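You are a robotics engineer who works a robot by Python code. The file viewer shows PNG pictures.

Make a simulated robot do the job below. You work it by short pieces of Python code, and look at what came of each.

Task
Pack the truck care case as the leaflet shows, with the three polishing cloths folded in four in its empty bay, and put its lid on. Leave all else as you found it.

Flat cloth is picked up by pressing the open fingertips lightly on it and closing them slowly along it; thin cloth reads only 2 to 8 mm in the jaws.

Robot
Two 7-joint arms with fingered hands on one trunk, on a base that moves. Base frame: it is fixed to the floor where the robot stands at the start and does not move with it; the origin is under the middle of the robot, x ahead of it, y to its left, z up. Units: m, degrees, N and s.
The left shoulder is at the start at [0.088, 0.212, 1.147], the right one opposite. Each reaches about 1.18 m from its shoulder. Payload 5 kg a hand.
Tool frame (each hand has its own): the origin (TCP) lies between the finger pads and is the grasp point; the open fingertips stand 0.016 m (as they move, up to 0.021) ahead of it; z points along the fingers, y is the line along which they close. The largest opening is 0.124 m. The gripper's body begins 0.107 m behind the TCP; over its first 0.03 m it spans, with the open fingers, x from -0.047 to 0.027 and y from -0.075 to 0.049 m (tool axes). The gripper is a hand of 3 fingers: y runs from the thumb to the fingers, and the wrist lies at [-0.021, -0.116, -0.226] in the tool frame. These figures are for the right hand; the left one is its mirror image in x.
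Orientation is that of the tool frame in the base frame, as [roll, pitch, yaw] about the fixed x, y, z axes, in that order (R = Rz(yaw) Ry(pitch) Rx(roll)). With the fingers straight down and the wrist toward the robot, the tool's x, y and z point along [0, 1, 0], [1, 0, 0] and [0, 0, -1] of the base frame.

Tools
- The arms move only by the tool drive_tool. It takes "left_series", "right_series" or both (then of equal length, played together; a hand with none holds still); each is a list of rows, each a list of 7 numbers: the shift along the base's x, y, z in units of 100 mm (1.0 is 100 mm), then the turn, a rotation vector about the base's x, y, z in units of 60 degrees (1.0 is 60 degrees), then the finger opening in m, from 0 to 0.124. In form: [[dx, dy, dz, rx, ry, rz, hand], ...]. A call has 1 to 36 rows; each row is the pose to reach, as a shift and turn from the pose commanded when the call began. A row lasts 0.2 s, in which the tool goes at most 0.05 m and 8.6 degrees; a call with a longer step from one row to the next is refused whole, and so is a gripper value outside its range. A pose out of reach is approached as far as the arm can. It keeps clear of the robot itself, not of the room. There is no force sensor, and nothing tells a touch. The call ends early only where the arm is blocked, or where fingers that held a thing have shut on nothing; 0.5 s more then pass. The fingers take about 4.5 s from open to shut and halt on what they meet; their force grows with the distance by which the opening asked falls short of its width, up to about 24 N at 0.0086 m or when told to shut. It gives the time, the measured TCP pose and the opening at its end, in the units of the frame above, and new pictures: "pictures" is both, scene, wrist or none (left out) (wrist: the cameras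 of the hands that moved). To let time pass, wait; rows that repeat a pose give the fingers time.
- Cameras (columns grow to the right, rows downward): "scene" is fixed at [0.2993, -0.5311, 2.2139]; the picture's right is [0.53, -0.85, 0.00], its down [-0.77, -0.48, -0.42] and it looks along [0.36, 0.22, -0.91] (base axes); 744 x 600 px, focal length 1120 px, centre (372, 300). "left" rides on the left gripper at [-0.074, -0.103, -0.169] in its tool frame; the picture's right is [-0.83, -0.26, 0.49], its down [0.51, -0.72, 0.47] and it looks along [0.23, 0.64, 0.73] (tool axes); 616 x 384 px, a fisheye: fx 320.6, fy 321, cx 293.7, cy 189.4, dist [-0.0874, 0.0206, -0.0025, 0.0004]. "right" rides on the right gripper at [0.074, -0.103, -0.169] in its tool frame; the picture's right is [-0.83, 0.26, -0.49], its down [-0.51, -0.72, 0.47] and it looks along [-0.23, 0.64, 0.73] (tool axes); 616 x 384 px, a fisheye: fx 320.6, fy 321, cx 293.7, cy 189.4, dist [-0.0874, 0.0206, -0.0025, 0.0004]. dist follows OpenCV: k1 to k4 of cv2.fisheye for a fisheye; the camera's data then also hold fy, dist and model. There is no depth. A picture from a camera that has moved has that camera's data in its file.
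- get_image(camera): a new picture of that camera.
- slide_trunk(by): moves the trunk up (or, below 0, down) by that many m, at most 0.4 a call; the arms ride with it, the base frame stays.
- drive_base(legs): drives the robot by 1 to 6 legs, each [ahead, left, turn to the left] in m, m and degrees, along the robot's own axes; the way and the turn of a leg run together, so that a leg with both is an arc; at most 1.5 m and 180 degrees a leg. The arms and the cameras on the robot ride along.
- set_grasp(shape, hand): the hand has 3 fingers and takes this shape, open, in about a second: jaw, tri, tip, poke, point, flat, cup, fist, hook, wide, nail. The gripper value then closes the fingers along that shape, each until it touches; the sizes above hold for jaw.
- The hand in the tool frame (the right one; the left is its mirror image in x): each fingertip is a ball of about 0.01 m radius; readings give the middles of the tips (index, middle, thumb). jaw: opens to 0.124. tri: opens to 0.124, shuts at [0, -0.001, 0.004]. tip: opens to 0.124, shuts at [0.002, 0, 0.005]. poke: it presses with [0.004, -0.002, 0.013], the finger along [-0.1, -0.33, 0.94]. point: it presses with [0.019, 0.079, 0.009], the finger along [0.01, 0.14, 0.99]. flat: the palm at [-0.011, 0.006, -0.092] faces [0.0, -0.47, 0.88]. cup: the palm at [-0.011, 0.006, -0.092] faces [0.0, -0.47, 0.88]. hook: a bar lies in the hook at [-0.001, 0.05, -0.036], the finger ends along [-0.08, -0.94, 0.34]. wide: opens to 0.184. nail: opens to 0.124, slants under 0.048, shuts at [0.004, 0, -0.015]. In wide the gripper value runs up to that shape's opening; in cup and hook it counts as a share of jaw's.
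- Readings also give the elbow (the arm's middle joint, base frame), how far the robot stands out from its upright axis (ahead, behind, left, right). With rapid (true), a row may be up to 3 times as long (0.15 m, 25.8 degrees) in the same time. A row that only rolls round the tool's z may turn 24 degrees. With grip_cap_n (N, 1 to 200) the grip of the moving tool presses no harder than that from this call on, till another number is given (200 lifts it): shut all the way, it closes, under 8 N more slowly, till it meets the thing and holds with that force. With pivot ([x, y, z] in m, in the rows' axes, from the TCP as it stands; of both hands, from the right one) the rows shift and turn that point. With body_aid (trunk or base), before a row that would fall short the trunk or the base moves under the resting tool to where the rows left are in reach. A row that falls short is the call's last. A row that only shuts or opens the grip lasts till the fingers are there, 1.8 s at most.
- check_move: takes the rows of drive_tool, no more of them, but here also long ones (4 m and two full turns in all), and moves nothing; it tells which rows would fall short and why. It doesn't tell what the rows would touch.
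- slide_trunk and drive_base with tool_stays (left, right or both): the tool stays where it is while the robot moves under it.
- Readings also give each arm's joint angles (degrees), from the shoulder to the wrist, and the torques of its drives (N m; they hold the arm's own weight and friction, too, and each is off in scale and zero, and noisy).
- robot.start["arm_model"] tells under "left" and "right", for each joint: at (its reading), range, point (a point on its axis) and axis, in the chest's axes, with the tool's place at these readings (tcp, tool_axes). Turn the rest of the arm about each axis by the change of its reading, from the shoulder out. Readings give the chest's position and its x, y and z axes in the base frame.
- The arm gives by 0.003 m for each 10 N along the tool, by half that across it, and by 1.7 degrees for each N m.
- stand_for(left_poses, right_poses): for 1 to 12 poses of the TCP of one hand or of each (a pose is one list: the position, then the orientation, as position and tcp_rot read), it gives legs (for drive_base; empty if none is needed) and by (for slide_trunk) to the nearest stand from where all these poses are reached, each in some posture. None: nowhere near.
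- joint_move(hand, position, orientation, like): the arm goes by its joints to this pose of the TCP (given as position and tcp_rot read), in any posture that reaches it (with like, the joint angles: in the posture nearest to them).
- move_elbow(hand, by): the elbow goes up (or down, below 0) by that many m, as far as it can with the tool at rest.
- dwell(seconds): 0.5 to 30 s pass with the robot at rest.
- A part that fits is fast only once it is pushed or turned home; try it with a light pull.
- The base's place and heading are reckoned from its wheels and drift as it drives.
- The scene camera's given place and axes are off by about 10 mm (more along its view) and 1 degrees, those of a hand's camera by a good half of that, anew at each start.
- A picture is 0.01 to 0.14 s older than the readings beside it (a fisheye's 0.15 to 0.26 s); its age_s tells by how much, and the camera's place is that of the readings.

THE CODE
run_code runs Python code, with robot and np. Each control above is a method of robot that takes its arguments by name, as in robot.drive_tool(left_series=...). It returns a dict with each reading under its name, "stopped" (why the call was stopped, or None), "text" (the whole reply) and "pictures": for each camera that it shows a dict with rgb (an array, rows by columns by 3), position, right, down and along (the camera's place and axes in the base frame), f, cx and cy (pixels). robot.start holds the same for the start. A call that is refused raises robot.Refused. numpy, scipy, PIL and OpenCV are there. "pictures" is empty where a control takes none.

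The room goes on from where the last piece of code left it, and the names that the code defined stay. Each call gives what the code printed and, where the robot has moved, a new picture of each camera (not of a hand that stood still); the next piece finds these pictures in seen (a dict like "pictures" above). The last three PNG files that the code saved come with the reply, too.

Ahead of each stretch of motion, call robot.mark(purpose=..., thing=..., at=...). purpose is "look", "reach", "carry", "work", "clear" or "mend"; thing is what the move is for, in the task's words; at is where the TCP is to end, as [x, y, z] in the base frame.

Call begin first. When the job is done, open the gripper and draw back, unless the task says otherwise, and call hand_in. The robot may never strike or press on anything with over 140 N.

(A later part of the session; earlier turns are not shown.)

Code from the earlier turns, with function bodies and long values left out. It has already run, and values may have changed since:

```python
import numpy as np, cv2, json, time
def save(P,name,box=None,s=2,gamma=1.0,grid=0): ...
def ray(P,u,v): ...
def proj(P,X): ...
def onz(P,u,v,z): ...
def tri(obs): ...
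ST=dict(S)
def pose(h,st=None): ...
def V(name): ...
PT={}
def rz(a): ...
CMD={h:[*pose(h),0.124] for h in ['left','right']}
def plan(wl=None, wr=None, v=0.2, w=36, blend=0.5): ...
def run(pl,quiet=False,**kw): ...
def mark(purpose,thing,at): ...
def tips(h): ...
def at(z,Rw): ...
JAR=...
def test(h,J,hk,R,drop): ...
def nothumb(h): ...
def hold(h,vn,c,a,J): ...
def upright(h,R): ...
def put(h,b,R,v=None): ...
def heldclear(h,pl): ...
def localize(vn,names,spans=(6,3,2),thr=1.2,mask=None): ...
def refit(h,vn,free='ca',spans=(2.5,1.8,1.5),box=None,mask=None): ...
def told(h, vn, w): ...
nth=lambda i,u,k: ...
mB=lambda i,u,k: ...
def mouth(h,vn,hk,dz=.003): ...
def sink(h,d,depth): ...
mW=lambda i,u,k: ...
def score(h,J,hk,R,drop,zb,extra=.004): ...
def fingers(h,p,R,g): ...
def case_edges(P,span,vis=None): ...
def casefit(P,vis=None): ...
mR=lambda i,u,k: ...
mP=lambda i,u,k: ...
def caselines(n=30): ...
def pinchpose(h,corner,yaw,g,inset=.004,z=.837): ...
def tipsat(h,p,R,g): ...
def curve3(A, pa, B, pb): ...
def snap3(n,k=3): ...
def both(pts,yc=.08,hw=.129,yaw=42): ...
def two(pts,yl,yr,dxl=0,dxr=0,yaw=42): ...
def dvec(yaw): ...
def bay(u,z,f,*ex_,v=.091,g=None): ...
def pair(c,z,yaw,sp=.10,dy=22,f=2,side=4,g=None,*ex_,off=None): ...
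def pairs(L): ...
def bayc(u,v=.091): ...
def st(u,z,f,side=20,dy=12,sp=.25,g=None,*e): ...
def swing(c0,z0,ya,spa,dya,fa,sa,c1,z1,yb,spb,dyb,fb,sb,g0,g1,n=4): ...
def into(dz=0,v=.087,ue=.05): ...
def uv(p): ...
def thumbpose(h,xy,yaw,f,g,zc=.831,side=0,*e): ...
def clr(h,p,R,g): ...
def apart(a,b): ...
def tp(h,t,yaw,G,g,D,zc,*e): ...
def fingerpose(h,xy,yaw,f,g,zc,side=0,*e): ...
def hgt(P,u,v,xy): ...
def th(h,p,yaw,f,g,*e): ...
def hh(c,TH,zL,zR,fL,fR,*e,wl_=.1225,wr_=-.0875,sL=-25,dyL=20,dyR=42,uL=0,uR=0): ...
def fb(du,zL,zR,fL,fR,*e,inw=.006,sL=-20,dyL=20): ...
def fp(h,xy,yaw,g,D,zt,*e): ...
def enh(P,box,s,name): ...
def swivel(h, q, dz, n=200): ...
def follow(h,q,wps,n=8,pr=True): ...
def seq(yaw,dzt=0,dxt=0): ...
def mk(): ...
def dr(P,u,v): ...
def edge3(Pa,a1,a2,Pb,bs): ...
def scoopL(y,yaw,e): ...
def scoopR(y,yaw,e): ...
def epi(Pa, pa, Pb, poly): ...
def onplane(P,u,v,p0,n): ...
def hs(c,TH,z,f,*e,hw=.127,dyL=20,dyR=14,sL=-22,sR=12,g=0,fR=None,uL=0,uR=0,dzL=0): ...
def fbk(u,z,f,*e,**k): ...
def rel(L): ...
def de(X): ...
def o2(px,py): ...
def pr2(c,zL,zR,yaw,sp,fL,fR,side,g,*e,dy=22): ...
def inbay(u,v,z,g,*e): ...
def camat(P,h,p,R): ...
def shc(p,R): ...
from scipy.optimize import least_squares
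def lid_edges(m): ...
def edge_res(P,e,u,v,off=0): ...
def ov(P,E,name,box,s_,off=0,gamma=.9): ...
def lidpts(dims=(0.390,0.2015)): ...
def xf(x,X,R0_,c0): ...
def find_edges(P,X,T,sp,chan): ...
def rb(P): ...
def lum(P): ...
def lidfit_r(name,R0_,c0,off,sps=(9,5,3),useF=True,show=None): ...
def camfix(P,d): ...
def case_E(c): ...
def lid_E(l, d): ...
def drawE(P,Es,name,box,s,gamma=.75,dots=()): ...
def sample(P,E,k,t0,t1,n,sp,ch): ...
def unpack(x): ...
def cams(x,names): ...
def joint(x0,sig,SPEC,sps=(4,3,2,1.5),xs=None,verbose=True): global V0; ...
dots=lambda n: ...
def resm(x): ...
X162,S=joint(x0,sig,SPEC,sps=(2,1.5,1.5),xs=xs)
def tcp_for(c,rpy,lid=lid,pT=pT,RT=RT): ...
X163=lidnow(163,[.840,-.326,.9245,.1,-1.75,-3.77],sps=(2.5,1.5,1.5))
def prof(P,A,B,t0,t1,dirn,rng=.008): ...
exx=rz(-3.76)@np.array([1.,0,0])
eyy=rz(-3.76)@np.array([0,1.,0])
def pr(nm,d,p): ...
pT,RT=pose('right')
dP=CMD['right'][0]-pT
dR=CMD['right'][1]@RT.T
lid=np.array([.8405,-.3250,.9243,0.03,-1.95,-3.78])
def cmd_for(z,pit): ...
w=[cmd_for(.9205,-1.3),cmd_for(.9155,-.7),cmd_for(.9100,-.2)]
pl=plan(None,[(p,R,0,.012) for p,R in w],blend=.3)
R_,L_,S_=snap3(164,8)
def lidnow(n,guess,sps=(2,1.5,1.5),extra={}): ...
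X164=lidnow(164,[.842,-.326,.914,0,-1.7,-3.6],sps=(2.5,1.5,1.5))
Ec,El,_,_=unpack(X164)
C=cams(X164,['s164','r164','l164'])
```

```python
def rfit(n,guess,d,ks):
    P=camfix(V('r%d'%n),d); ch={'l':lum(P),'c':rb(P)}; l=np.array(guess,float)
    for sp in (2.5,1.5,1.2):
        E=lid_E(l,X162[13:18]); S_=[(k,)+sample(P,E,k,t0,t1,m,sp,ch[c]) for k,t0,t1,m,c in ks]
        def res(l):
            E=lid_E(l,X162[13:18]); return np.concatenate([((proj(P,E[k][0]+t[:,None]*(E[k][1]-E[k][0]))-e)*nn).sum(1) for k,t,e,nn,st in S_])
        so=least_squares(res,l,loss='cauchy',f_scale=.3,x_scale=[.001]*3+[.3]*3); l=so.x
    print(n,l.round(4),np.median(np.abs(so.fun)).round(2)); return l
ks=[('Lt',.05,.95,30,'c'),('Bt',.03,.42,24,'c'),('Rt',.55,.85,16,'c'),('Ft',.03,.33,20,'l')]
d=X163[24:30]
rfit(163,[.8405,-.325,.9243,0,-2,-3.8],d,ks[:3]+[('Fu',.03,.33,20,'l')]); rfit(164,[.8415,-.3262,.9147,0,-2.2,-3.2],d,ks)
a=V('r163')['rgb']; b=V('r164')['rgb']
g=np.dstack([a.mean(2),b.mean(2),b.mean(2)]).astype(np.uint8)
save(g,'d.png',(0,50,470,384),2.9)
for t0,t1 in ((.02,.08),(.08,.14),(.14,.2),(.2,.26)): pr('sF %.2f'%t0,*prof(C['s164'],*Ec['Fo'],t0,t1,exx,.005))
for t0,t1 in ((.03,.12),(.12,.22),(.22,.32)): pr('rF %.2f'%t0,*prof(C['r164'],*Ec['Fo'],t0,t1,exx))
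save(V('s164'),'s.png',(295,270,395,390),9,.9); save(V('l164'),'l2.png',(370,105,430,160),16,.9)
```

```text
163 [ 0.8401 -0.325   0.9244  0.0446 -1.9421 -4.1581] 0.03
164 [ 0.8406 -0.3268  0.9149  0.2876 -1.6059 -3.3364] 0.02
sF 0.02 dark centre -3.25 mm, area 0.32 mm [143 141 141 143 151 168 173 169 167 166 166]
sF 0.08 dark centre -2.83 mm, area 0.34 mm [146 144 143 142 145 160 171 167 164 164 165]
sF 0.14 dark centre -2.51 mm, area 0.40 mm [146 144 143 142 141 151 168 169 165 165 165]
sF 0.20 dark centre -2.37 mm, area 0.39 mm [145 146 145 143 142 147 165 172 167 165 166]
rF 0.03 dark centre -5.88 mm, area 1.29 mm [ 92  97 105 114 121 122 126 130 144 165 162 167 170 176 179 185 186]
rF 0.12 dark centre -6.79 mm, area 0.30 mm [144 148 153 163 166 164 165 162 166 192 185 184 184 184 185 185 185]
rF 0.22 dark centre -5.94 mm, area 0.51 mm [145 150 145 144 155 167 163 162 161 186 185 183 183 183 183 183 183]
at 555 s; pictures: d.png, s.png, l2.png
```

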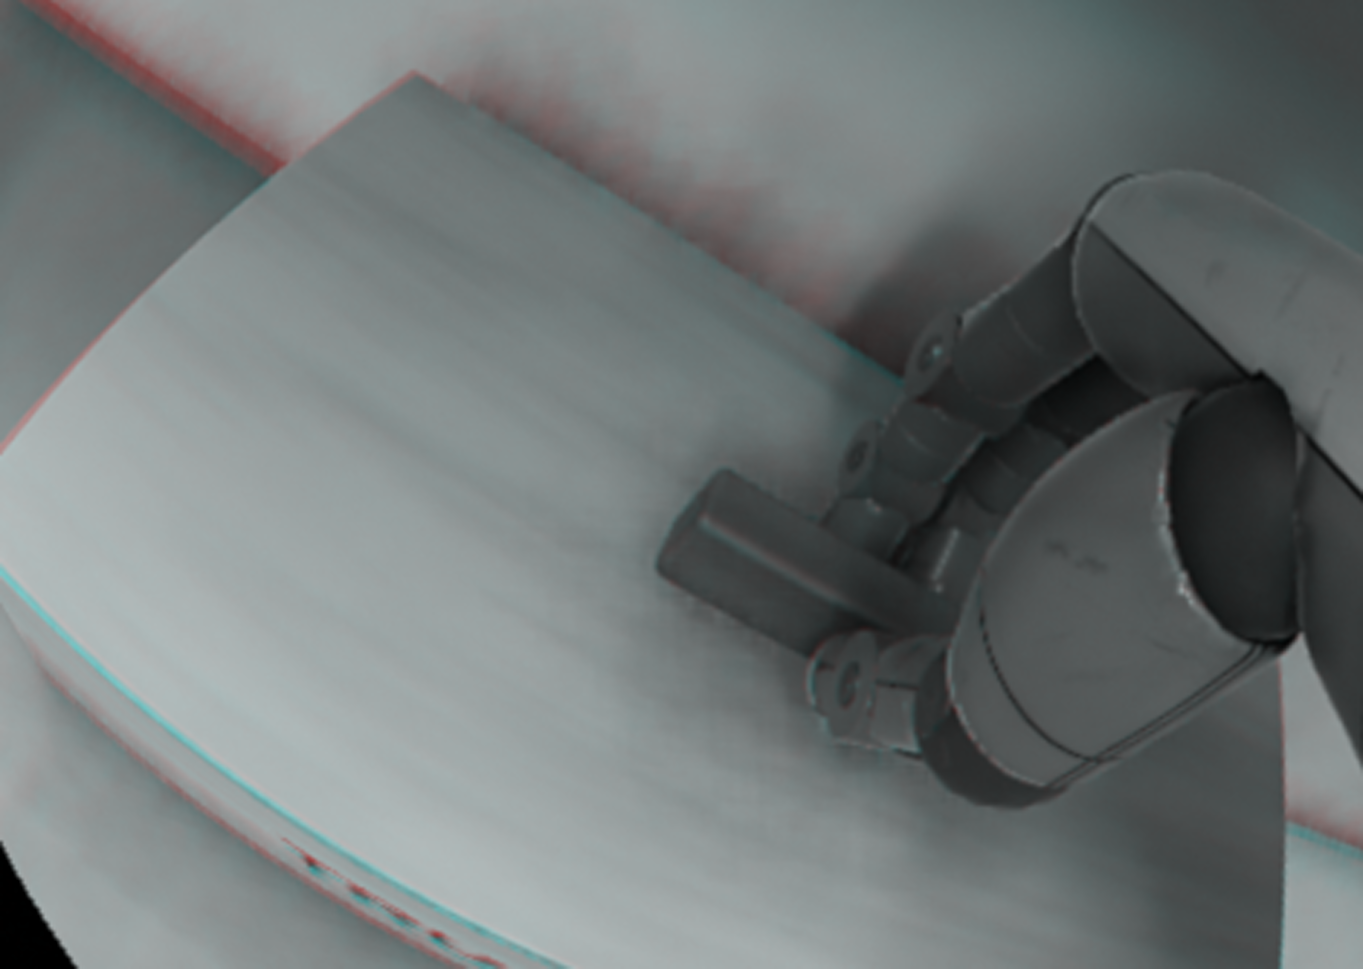

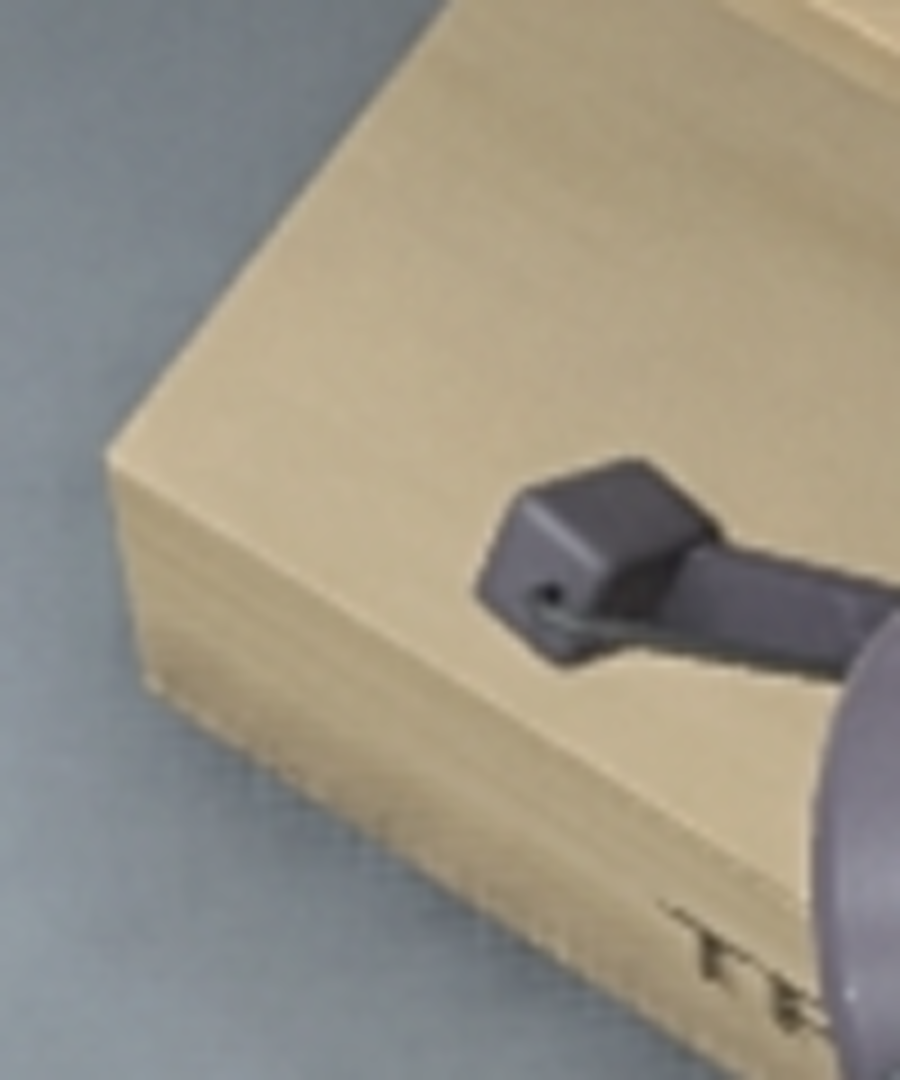

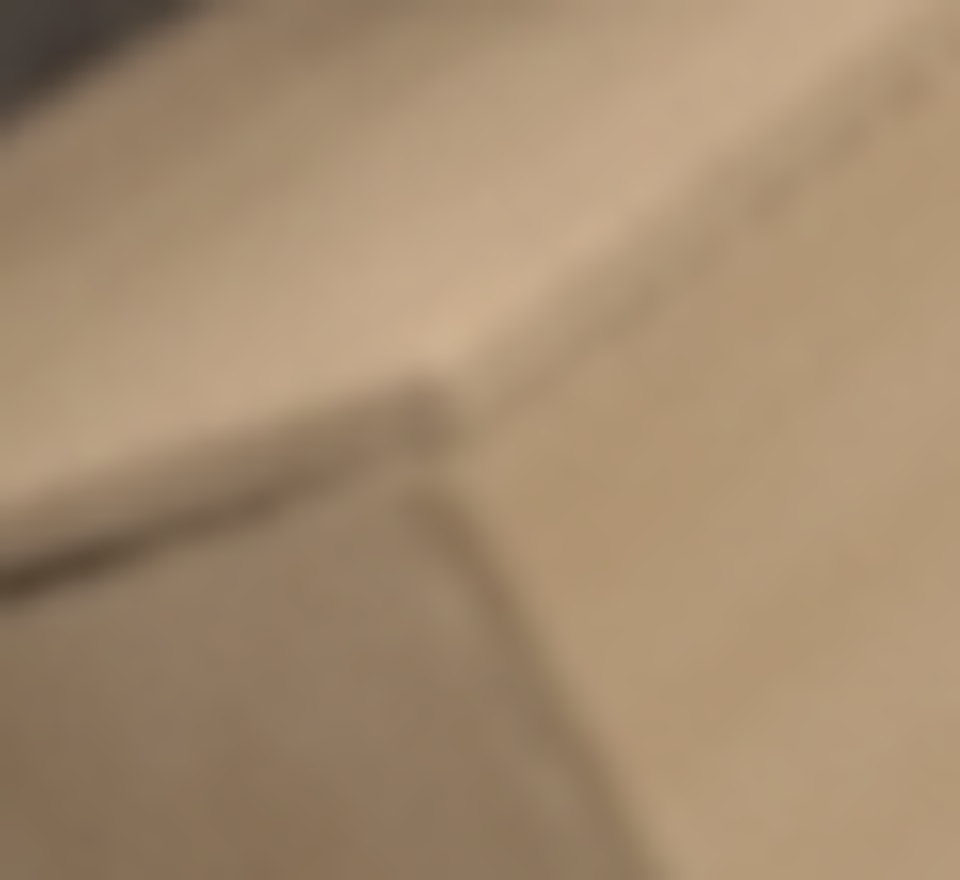

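```python
Pl=camfix(V('l159'),X162[18:24]); Ps=V('s159')
save(Pl,'l.png',(395,60,485,130),14,.8,10)
save(Ps,'s.png',(460,320,630,480),7,.7,10)
print([k for k in PT.keys()])
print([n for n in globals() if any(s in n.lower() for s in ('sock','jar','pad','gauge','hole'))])
```

```text
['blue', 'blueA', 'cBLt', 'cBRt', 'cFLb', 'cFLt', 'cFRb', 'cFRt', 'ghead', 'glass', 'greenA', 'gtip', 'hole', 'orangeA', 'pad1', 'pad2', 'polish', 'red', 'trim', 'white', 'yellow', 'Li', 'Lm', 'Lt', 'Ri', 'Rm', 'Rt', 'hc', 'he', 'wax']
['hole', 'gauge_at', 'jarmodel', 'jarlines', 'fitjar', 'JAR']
at 555 s; pictures: l.png, s.png
```

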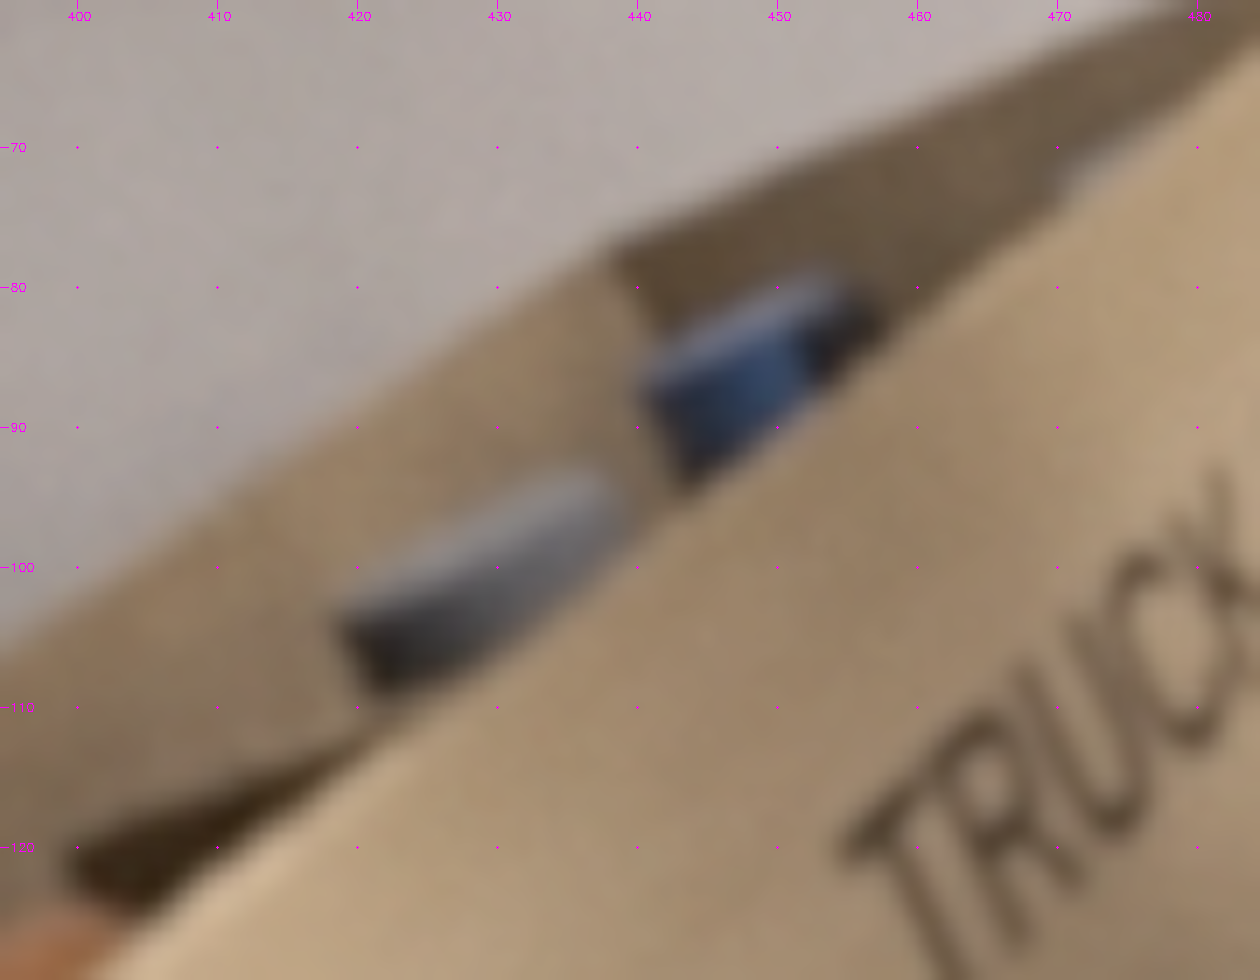

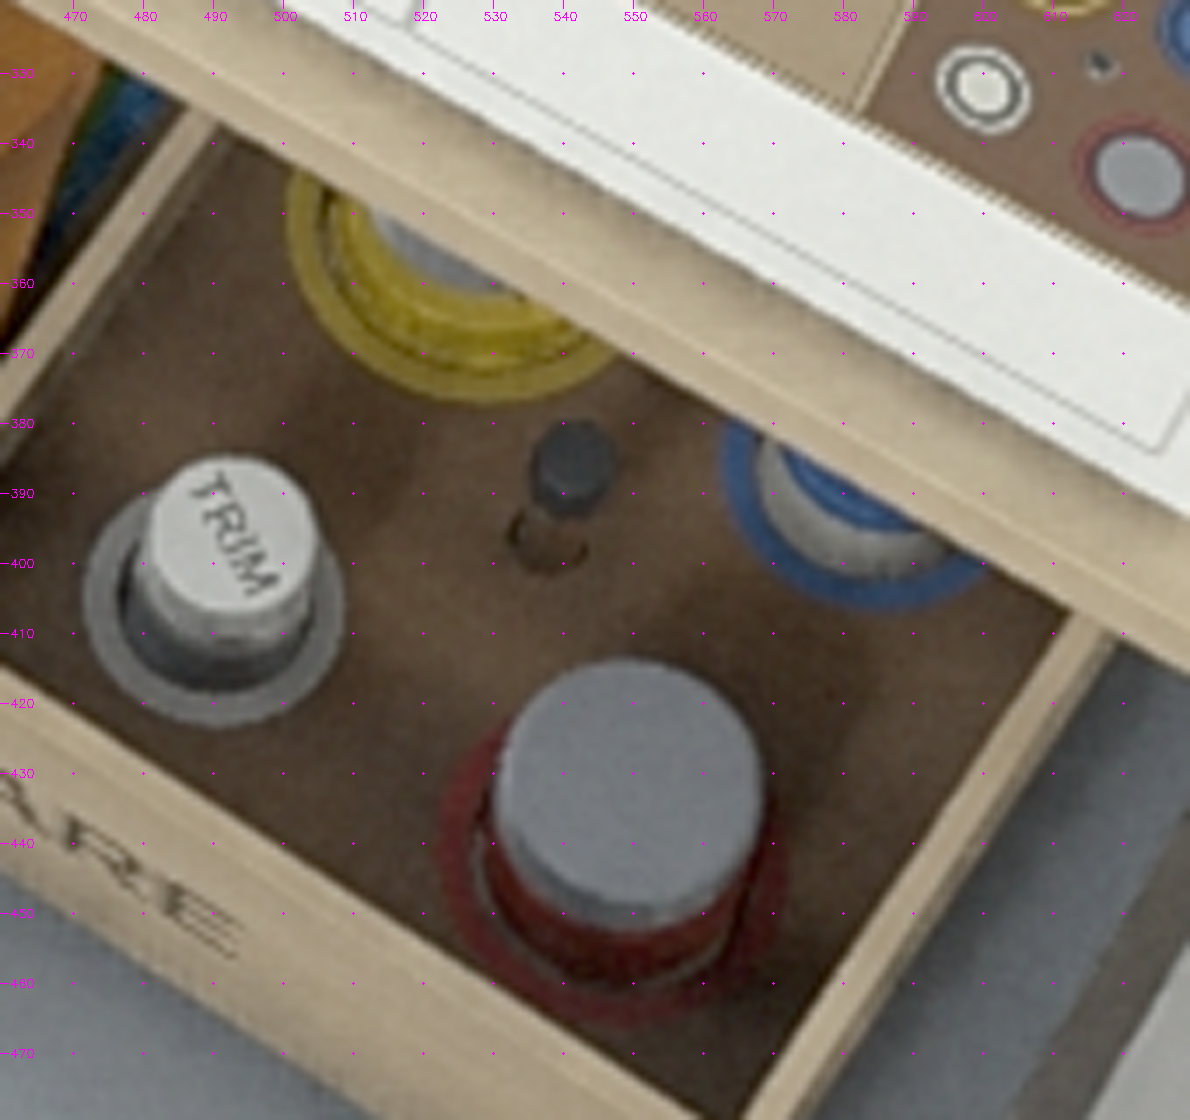

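```python
zi=PT['blue'][2]; print('insert top',zi, JAR)
def hgt(P,u,v,xy):
    o,d=ray(P,u,v); t=((np.array(xy)-o[:2])@d[:2])/(d[:2]@d[:2]); X=o+t*d; return X.round(4)
cb=onz(Ps,584.5,385,zi); cy=onz(Ps,528,350.5,zi); print(cb,cy)
print('blue top',hgt(Pl,447,83,cb[:2]),'pad top',hgt(Pl,427.5,98,cy[:2]))
print('gauge',tri([(Ps,541.5,385),(Pl,453.5,82.5)]))
g=onz(Ps,541.5,385,.89); print(g,hgt(Pl,453.5,82.5,g[:2]))
rp=onz(Ps,549.3,431,.89); print('red pad',rp,proj(Pl,rp+[.024,0,0]),proj(Pl,rp+[.024,0,.005]))
# the gap in the present picture
Pl4=camfix(V('l164'),X162[18:24])
save(Pl4,'l.png',(298,120,408,175),12,.7,10)
save(camfix(V('l163'),X162[18:24]),'l2.png',(298,110,438,175),9.5,.55,10)
```

```text
insert top 0.8533089739963744 {'wax': {'rt': 0.0273, 'rb': 0.028, 'H': 0.0437, 'c': array([0.6295, 0.2045, 0.8638])}, 'polish': {'rt': np.float64(0.0227518082349177), 'rb': np.float64(0.023334714309182162), 'H': np.float64(0.04584611429767257), 'c': array([ 0.6668, -0.2605,  0.867 ])}, 'glass': {'rt': np.float64(0.01886947587907392), 'rb': np.float64(0.01967293913824997), 'H': np.float64(0.061689616848207104), 'c': array([ 0.5676, -0.4437,  0.8822])}, 'trim': {'rt': np.float64(0.014912807716266026), 'rb': np.float64(0.015459154787792724), 'H': np.float64(0.06319325007806749), 'c': array([ 0.6584, -0.4815,  0.8837])}, 'pad': {'rt': 0.0225, 'rb': 0.0225, 'H': 0.016, 'cap': 0.0}, 'pad2': {'rt': np.float64(0.022459790310788843), 'rb': np.float64(0.02255515701192076), 'H': np.float64(0.01601409375245838), 'cap': 0.0, 'c': array([ 0.5667, -0.3018,  0.8364])}, 'pad1': {'rt': np.float64(0.022564407594287787), 'rb': np.float64(0.02248445105907138), 'H': np.float64(0.01613649852150799), 'cap': 0.0, 'c': array([ 0.6751, -0.3598,  0.8366])}}
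[ 0.8802 -0.4701  0.8533] [ 0.8852 -0.3841  0.8533]
blue top [ 0.8784 -0.4712  0.8907] pad top [ 0.884  -0.385   0.8897]
gauge (array([ 0.8358, -0.4253,  0.892 ]), [array([ 0. , -0.3]), array([ 0.2, -0. ])])
[ 0.8363 -0.4253  0.89  ] [ 0.8362 -0.4253  0.8921]
red pad [ 0.787  -0.4623  0.89  ] [470.0209  74.1304] [468.7856  71.8196]
at 555 s; pictures: l.png, l2.png
```

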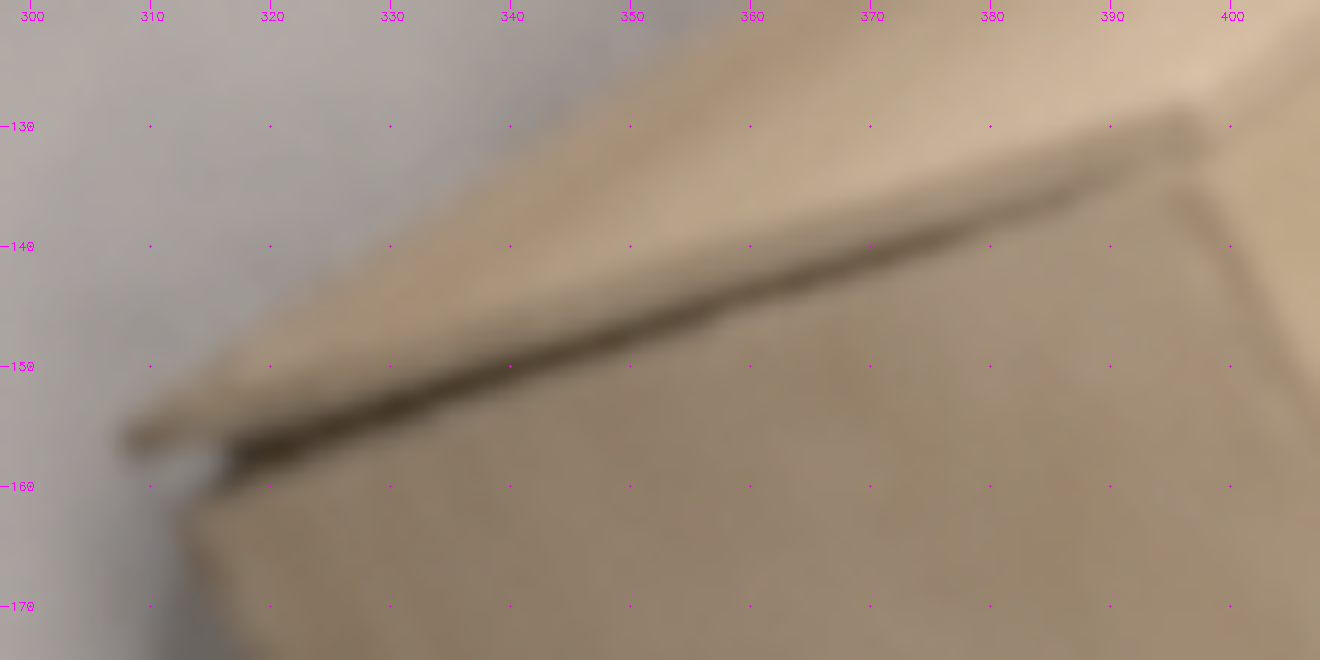

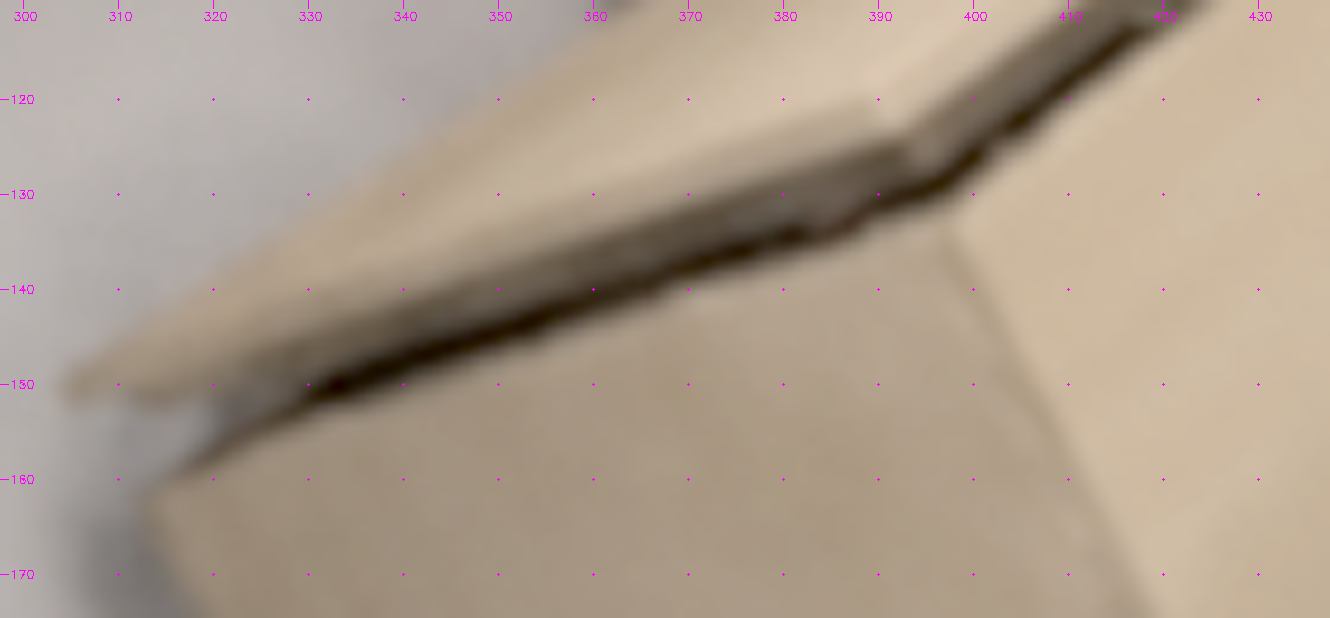

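```python
p0,R0c,_=CMD['right']
Rn=rz(-1.0)@R0c
pn=np.array([p0[0]-.0008,p0[1]+.0010,.9378])
mark('mend','lid',[pn[0],pn[1],.933])
rows=[(np.array([p0[0],p0[1],.9365]),R0c,0),(np.array([p0[0]-.0003,p0[1]+.0004,.9380]),rz(-.35)@R0c,0),(np.array([p0[0]-.0006,p0[1]+.0007,.9380]),rz(-.7)@R0c,0),(pn,Rn,0)]
try: r=run({'right':rows})
except Exception as e: print('ERR',e)
print(tips('right'),ST['right_grip_width'])
R_,L_,S_=snap3(165,8)
C=cams(X164,[]) ; Ps=V('s165')
for t0,t1 in ((.02,.08),(.08,.14),(.14,.2),(.2,.26),(.68,.76),(.76,.86),(.86,.96)): pr('sF %.2f'%t0,*prof(Ps,*Ec['Fo'],t0,t1,exx,.006))
rfit(165,[.8406,-.3262,.9149,0.2,-1.6,-3.9],X163[24:30],ks)
save(S_,'s.png',(280,200,680,560),3); save(L_,'l.png',(300,0,570,220),5,.7,20)
```

```text
t 556.1 chest [-0.08, 0.0501, 1.1632]
right pos [ 0.8357 -0.3318  0.9373] dev mm [ 0.2  0.3 -0.5] deg [ 0.2  0.2 -0.1] grip 0.0176 q [126.8, 49.2, -97.7, 74.9, 66.7, -48.1, 40.0] elbow [0.2741, -0.5011, 1.171] tau [54.53, -1.47, 26.7, -2.89, -0.83, 2.14, -0.11]
[[ 0.8529 -0.3213  0.9362]
 [ 0.8504 -0.3454  0.9363]
 [ 0.8194 -0.3311  0.9324]] 0.0176
sF 0.02 dark centre -0.68 mm, area 0.38 mm [145 143 142 142 145 147 136 140 162 172 168 166 165]
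sF 0.08 dark centre -0.87 mm, area 0.30 mm [148 146 144 143 144 151 146 143 158 167 165 164 164]
sF 0.14 dark centre -2.97 mm, area 0.41 mm [148 147 144 142 143 152 154 148 161 170 165 164 164]
sF 0.20 dark centre -0.63 mm, area 0.30 mm [145 145 147 146 145 149 142 141 160 169 165 163 163]
sF 0.68 dark centre -2.32 mm, area 0.31 mm [136 135 134 132 131 134 136 135 145 145 143 144 144]
sF 0.76 dark centre -0.47 mm, area 0.08 mm [127 124 124 123 122 123 122 122 129 126 123 124 123]
sF 0.86 dark centre 4.55 mm, area 0.22 mm [111 110 108 107 107 108 109 111 107  99  98  97  96]
165 [ 0.8404 -0.3256  0.9143 -0.2539 -1.4833 -4.455 ] 0.03
at 556 s; pictures: scene, s.png, l.png
```

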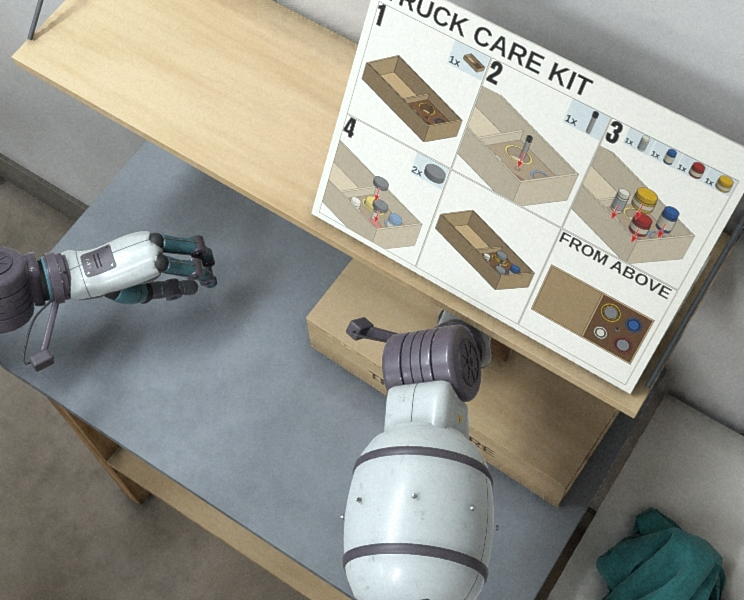

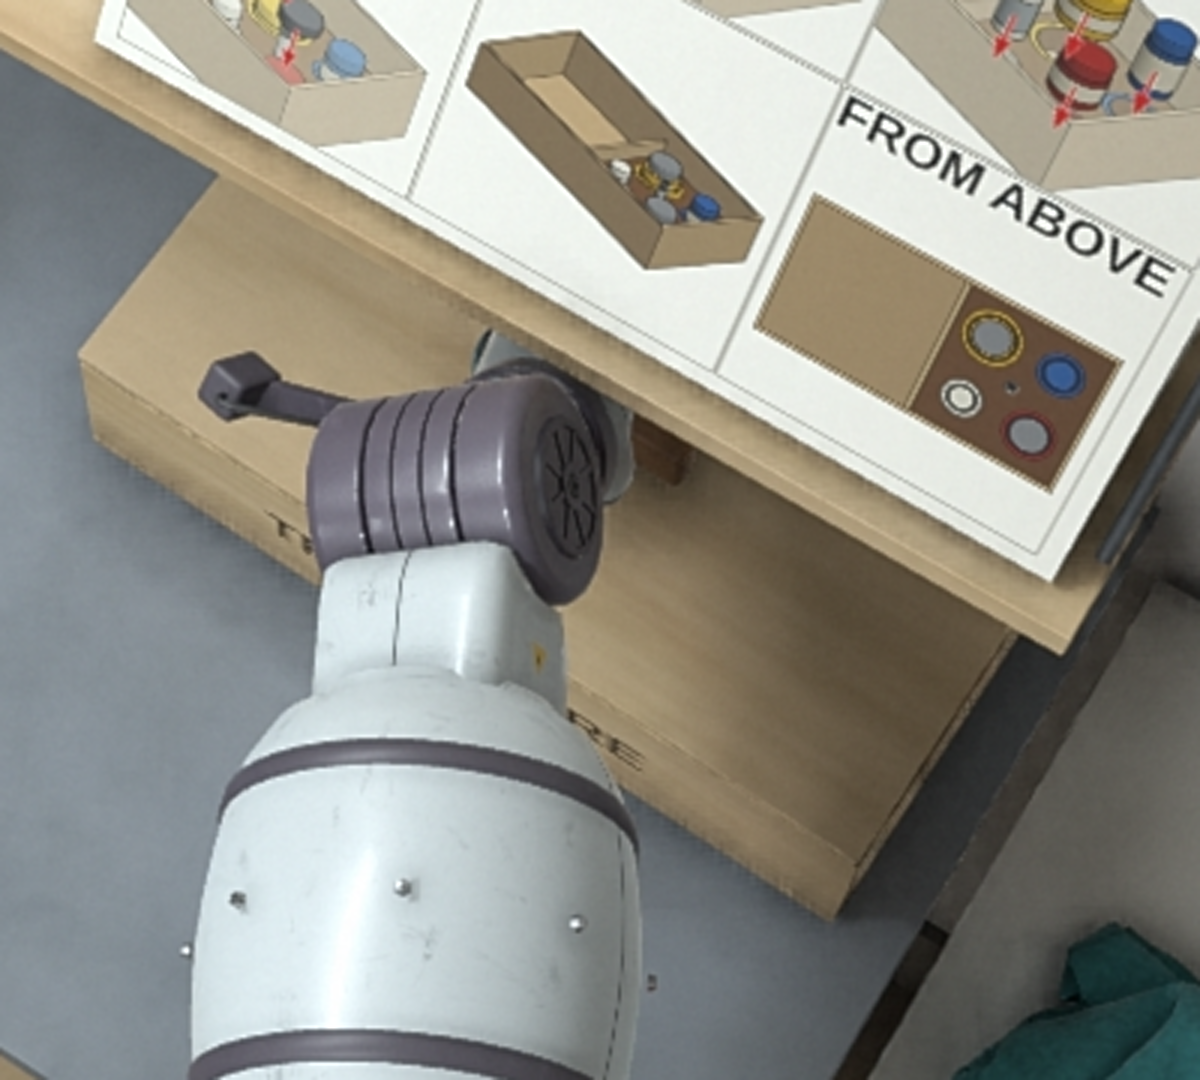

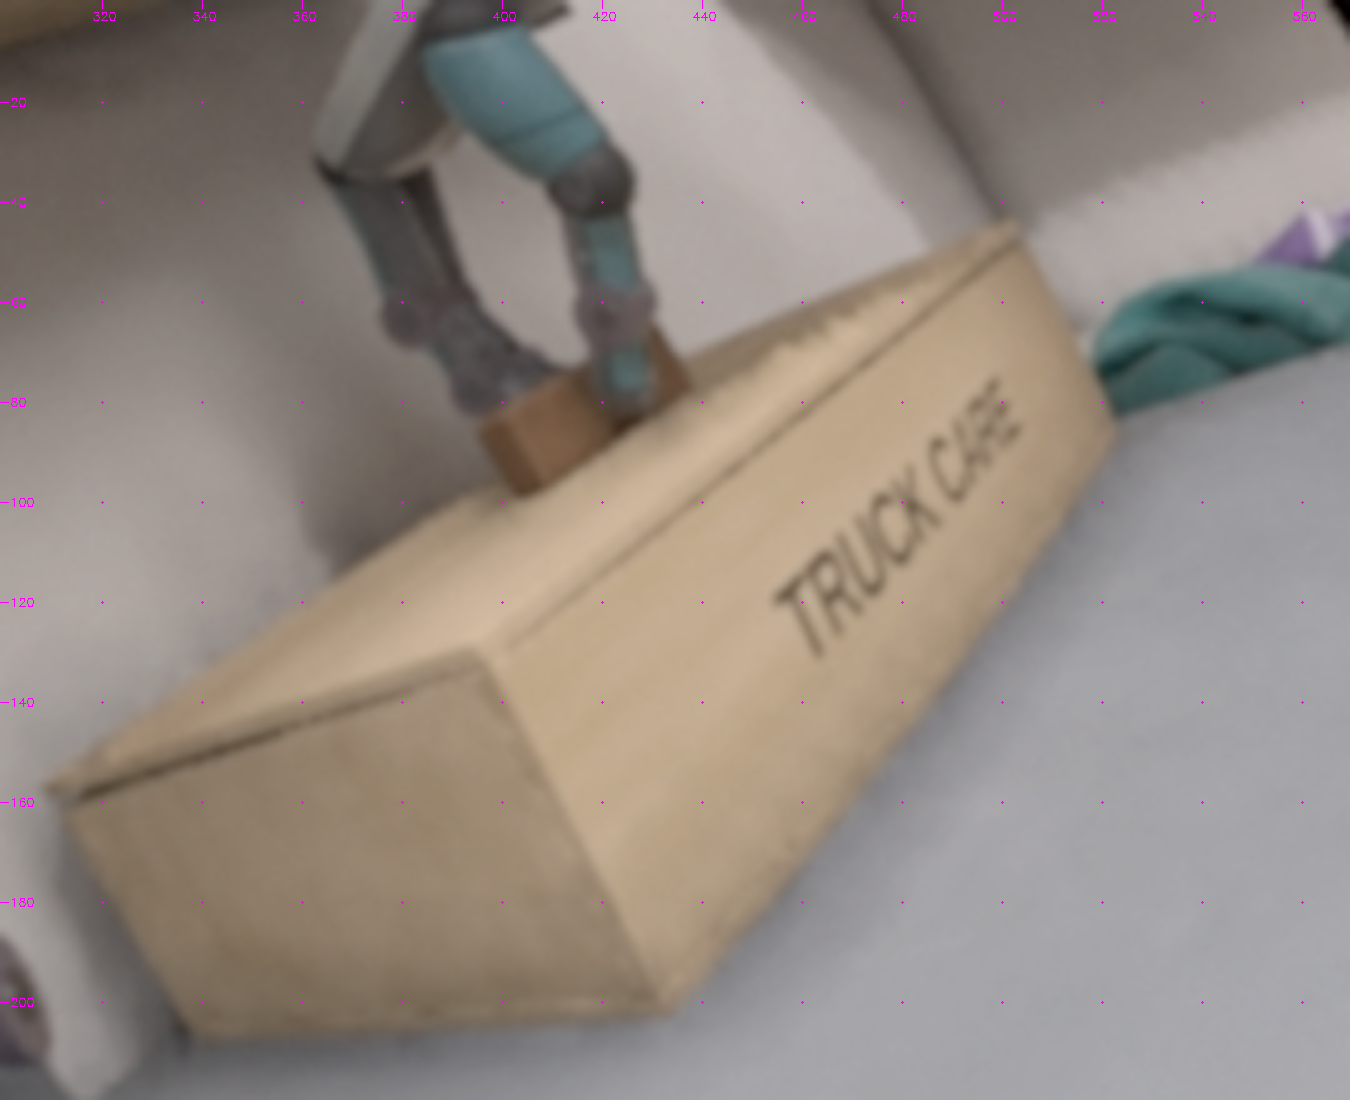

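```python
p0,R0c,_=CMD['right']
mark('work','lid',[p0[0],p0[1]-.0004,.933])
rows=[(np.array([p0[0],p0[1]-dy,z]),R0c,0) for z,dy in ((.9355,.0002),(.9330,.0004),(.9300,.0004),(.9265,.0004),(.9235,.0004),(.9220,.0004))]
try: r=run({'right':rows})
except Exception as e: print('ERR',e)
print(tips('right'),ST['right_grip_width'])
R_,L_,S_=snap3(166,8); Ps=V('s166')
for t0,t1 in ((.02,.08),(.08,.14),(.14,.2),(.2,.26),(.68,.76),(.76,.86),(.86,.96)): pr('sF %.2f'%t0,*prof(Ps,*Ec['Fo'],t0,t1,exx,.006))
rfit(166,[.8406,-.3258,.911,0.,-0.3,-4.2],X163[24:30],ks)
save(S_,'s.png',(280,200,680,560),3); save(L_,'l.png',(300,0,570,220),5,.7,20)
```

```text
t 557.5 chest [-0.0824, 0.051, 1.1637]
right pos [ 0.8351 -0.3323  0.9335] dev mm [-0.4  0.2 11.5] deg [ 0.1 -0.1 -0.1] grip 0.0182 q [126.8, 49.1, -98.5, 74.8, 66.6, -47.1, 40.5] elbow [0.2741, -0.5011, 1.171] tau [37.22, -2.23, 14.36, -1.35, 0.18, -0.08, -0.45]
[[ 0.8523 -0.3218  0.9324]
 [ 0.8498 -0.3459  0.9326]
 [ 0.8194 -0.3311  0.9297]] 0.0182
sF 0.02 dark centre -3.78 mm, area 0.38 mm [143 142 140 140 143 152 156 166 174 168 165 165 164]
sF 0.08 dark centre -3.06 mm, area 0.43 mm [148 146 144 143 143 147 150 162 171 166 163 164 165]
sF 0.14 dark centre -2.97 mm, area 0.40 mm [149 149 146 144 145 148 151 162 170 166 164 164 165]
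sF 0.20 dark centre -2.56 mm, area 0.33 mm [147 147 149 147 144 146 148 160 169 164 162 163 163]
sF 0.68 dark centre -2.12 mm, area 0.26 mm [134 132 132 130 129 128 133 144 143 141 141 142 141]
sF 0.76 dark centre -1.02 mm, area 0.05 mm [123 120 120 120 119 116 119 125 122 120 120 119 118]
sF 0.86 dark centre 4.20 mm, area 0.25 mm [107 106 104 103 102 102 106 105  96  94  94  94  93]
166 [ 0.8395 -0.3259  0.9112  0.1428 -0.201  -4.1505] 0.03
at 557 s; pictures: scene, right, s.png, l.png
```

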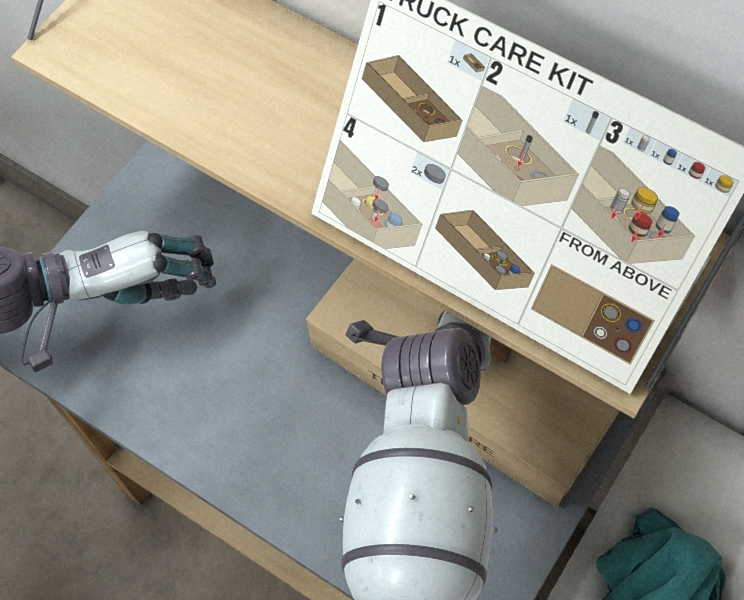

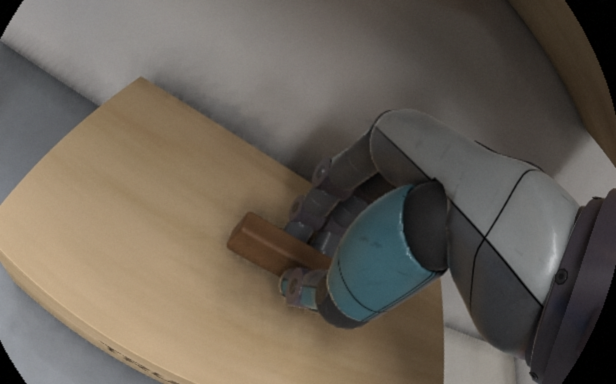

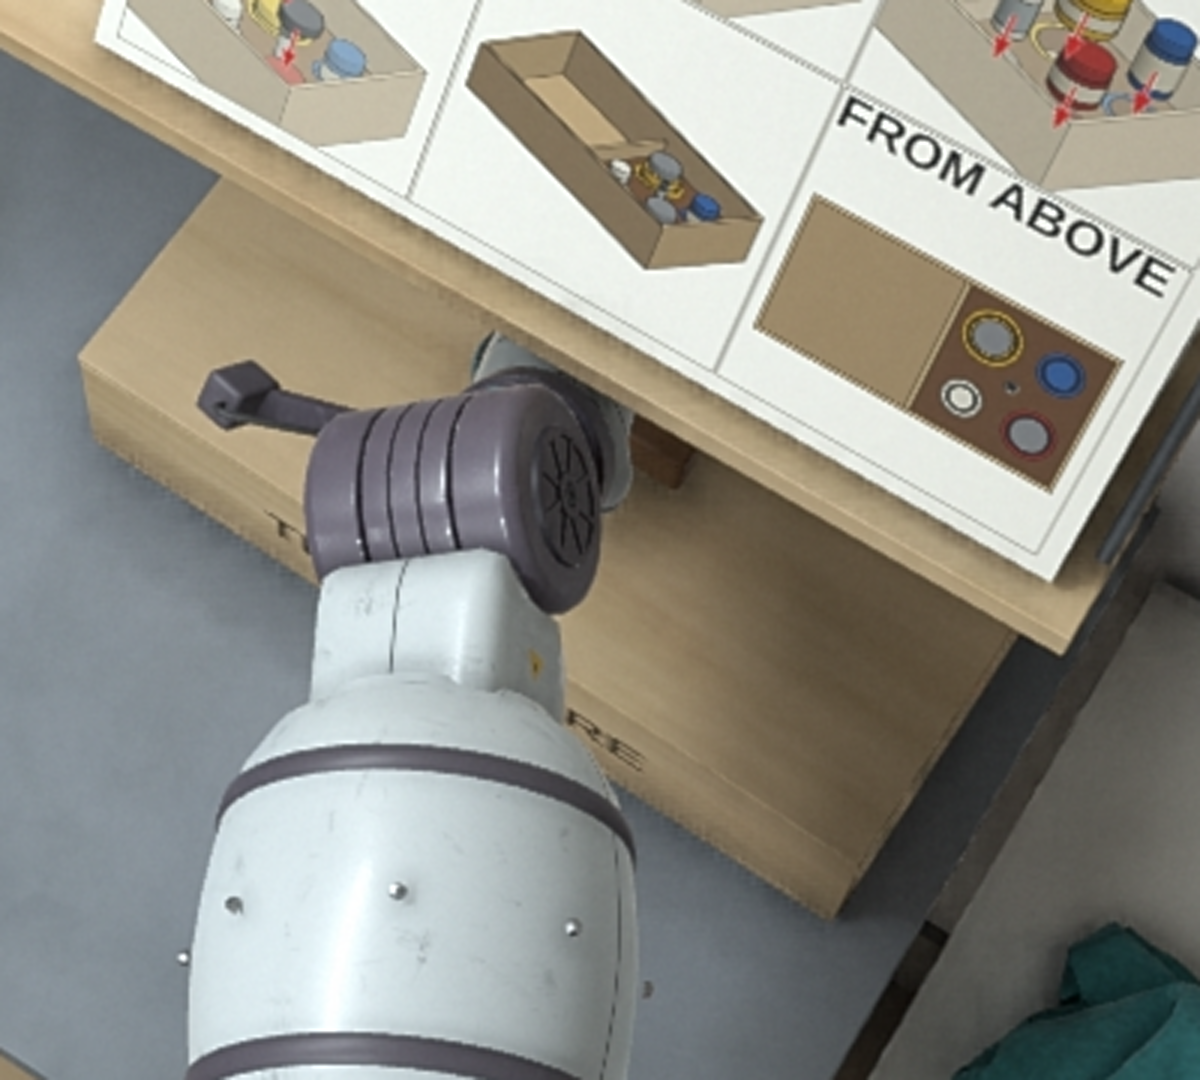

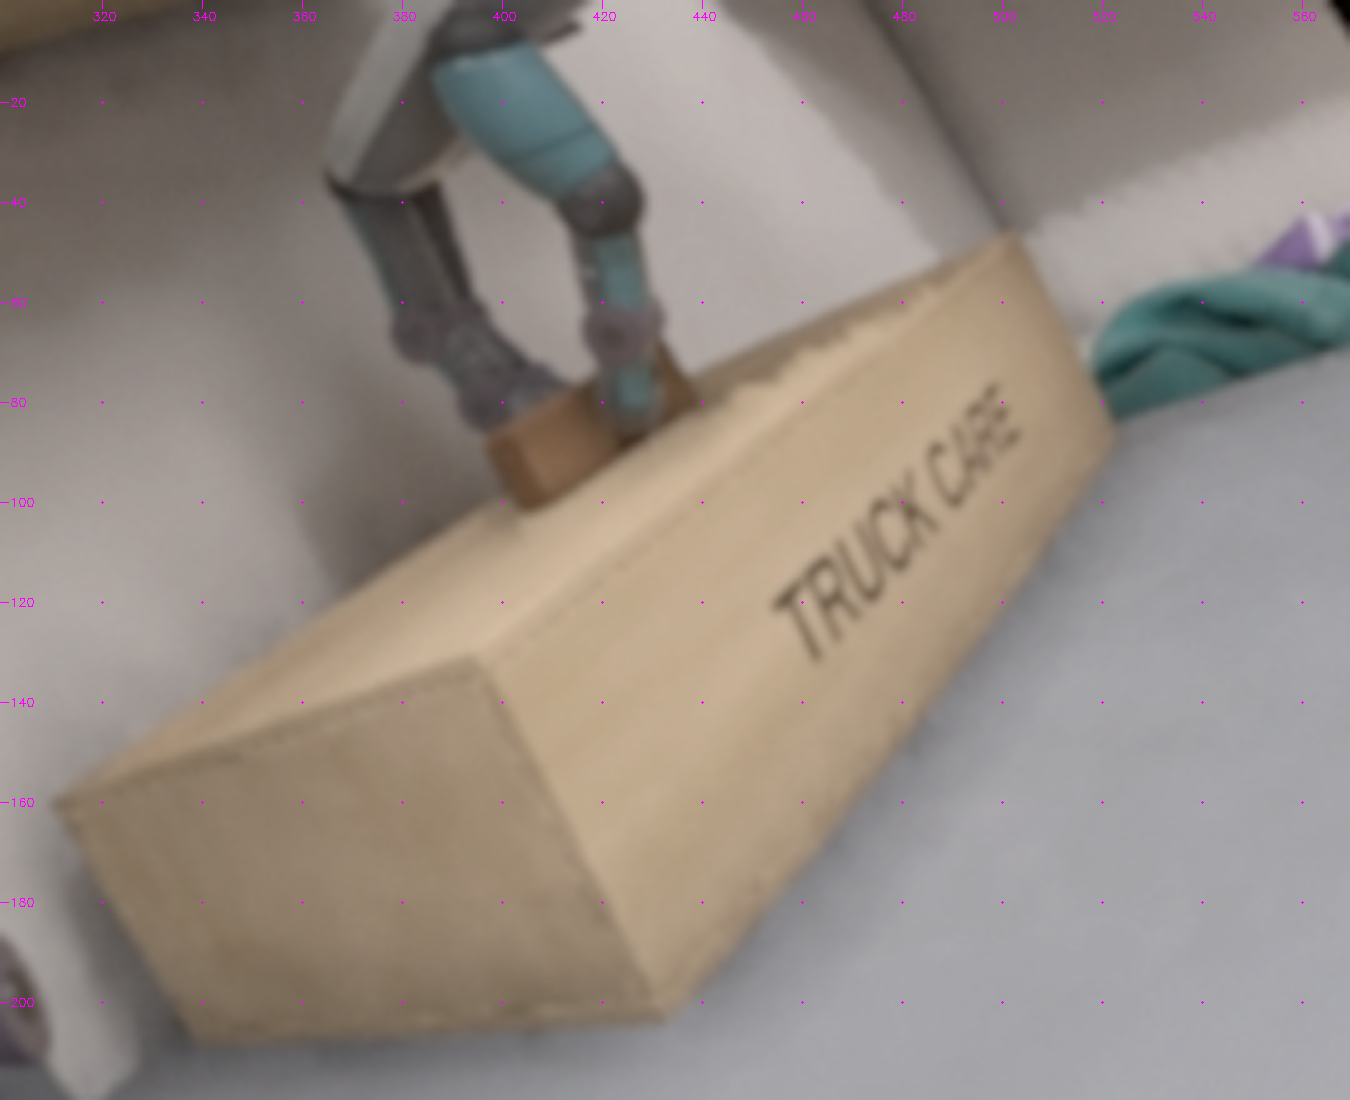

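```python
p0,R0c,_=CMD['right']
mark('work','lid',[p0[0],p0[1],.9365])
rows=[(np.array([p0[0],p0[1],z]),R0c,0) for z in (.927,.932,.935,.937)]
try: r=run({'right':rows})
except Exception as e: print('ERR',e)
print(tips('right'),ST['right_grip_width'])
R_,L_,S_=snap3(167,8); Ps=V('s167')
rfit(167,[.8406,-.3258,.913,0.,-0.6,-4.2],X163[24:30],ks)
save(L_,'l.png',(300,0,570,220),5,.7,20)
```

```text
t 559.3 chest [-0.0804, 0.05, 1.1634]
right pos [ 0.8352 -0.332   0.937 ] dev mm [-0.3  0.5  0. ] deg [ 0.2  0.2 -0.1] grip 0.0182 q [127.0, 49.2, -98.1, 75.0, 66.9, -47.9, 40.1] elbow [0.274, -0.5011, 1.1721] tau [54.1, -1.51, 26.7, -2.61, -0.9, 2.23, -0.08]
[[ 0.8524 -0.3215  0.9359]
 [ 0.8502 -0.3463  0.9359]
 [ 0.819  -0.3309  0.9325]] 0.0182
167 [ 0.8399 -0.3259  0.9142 -0.184  -1.2465 -4.4147] 0.02
at 559 s; pictures: scene, right, l.png
```

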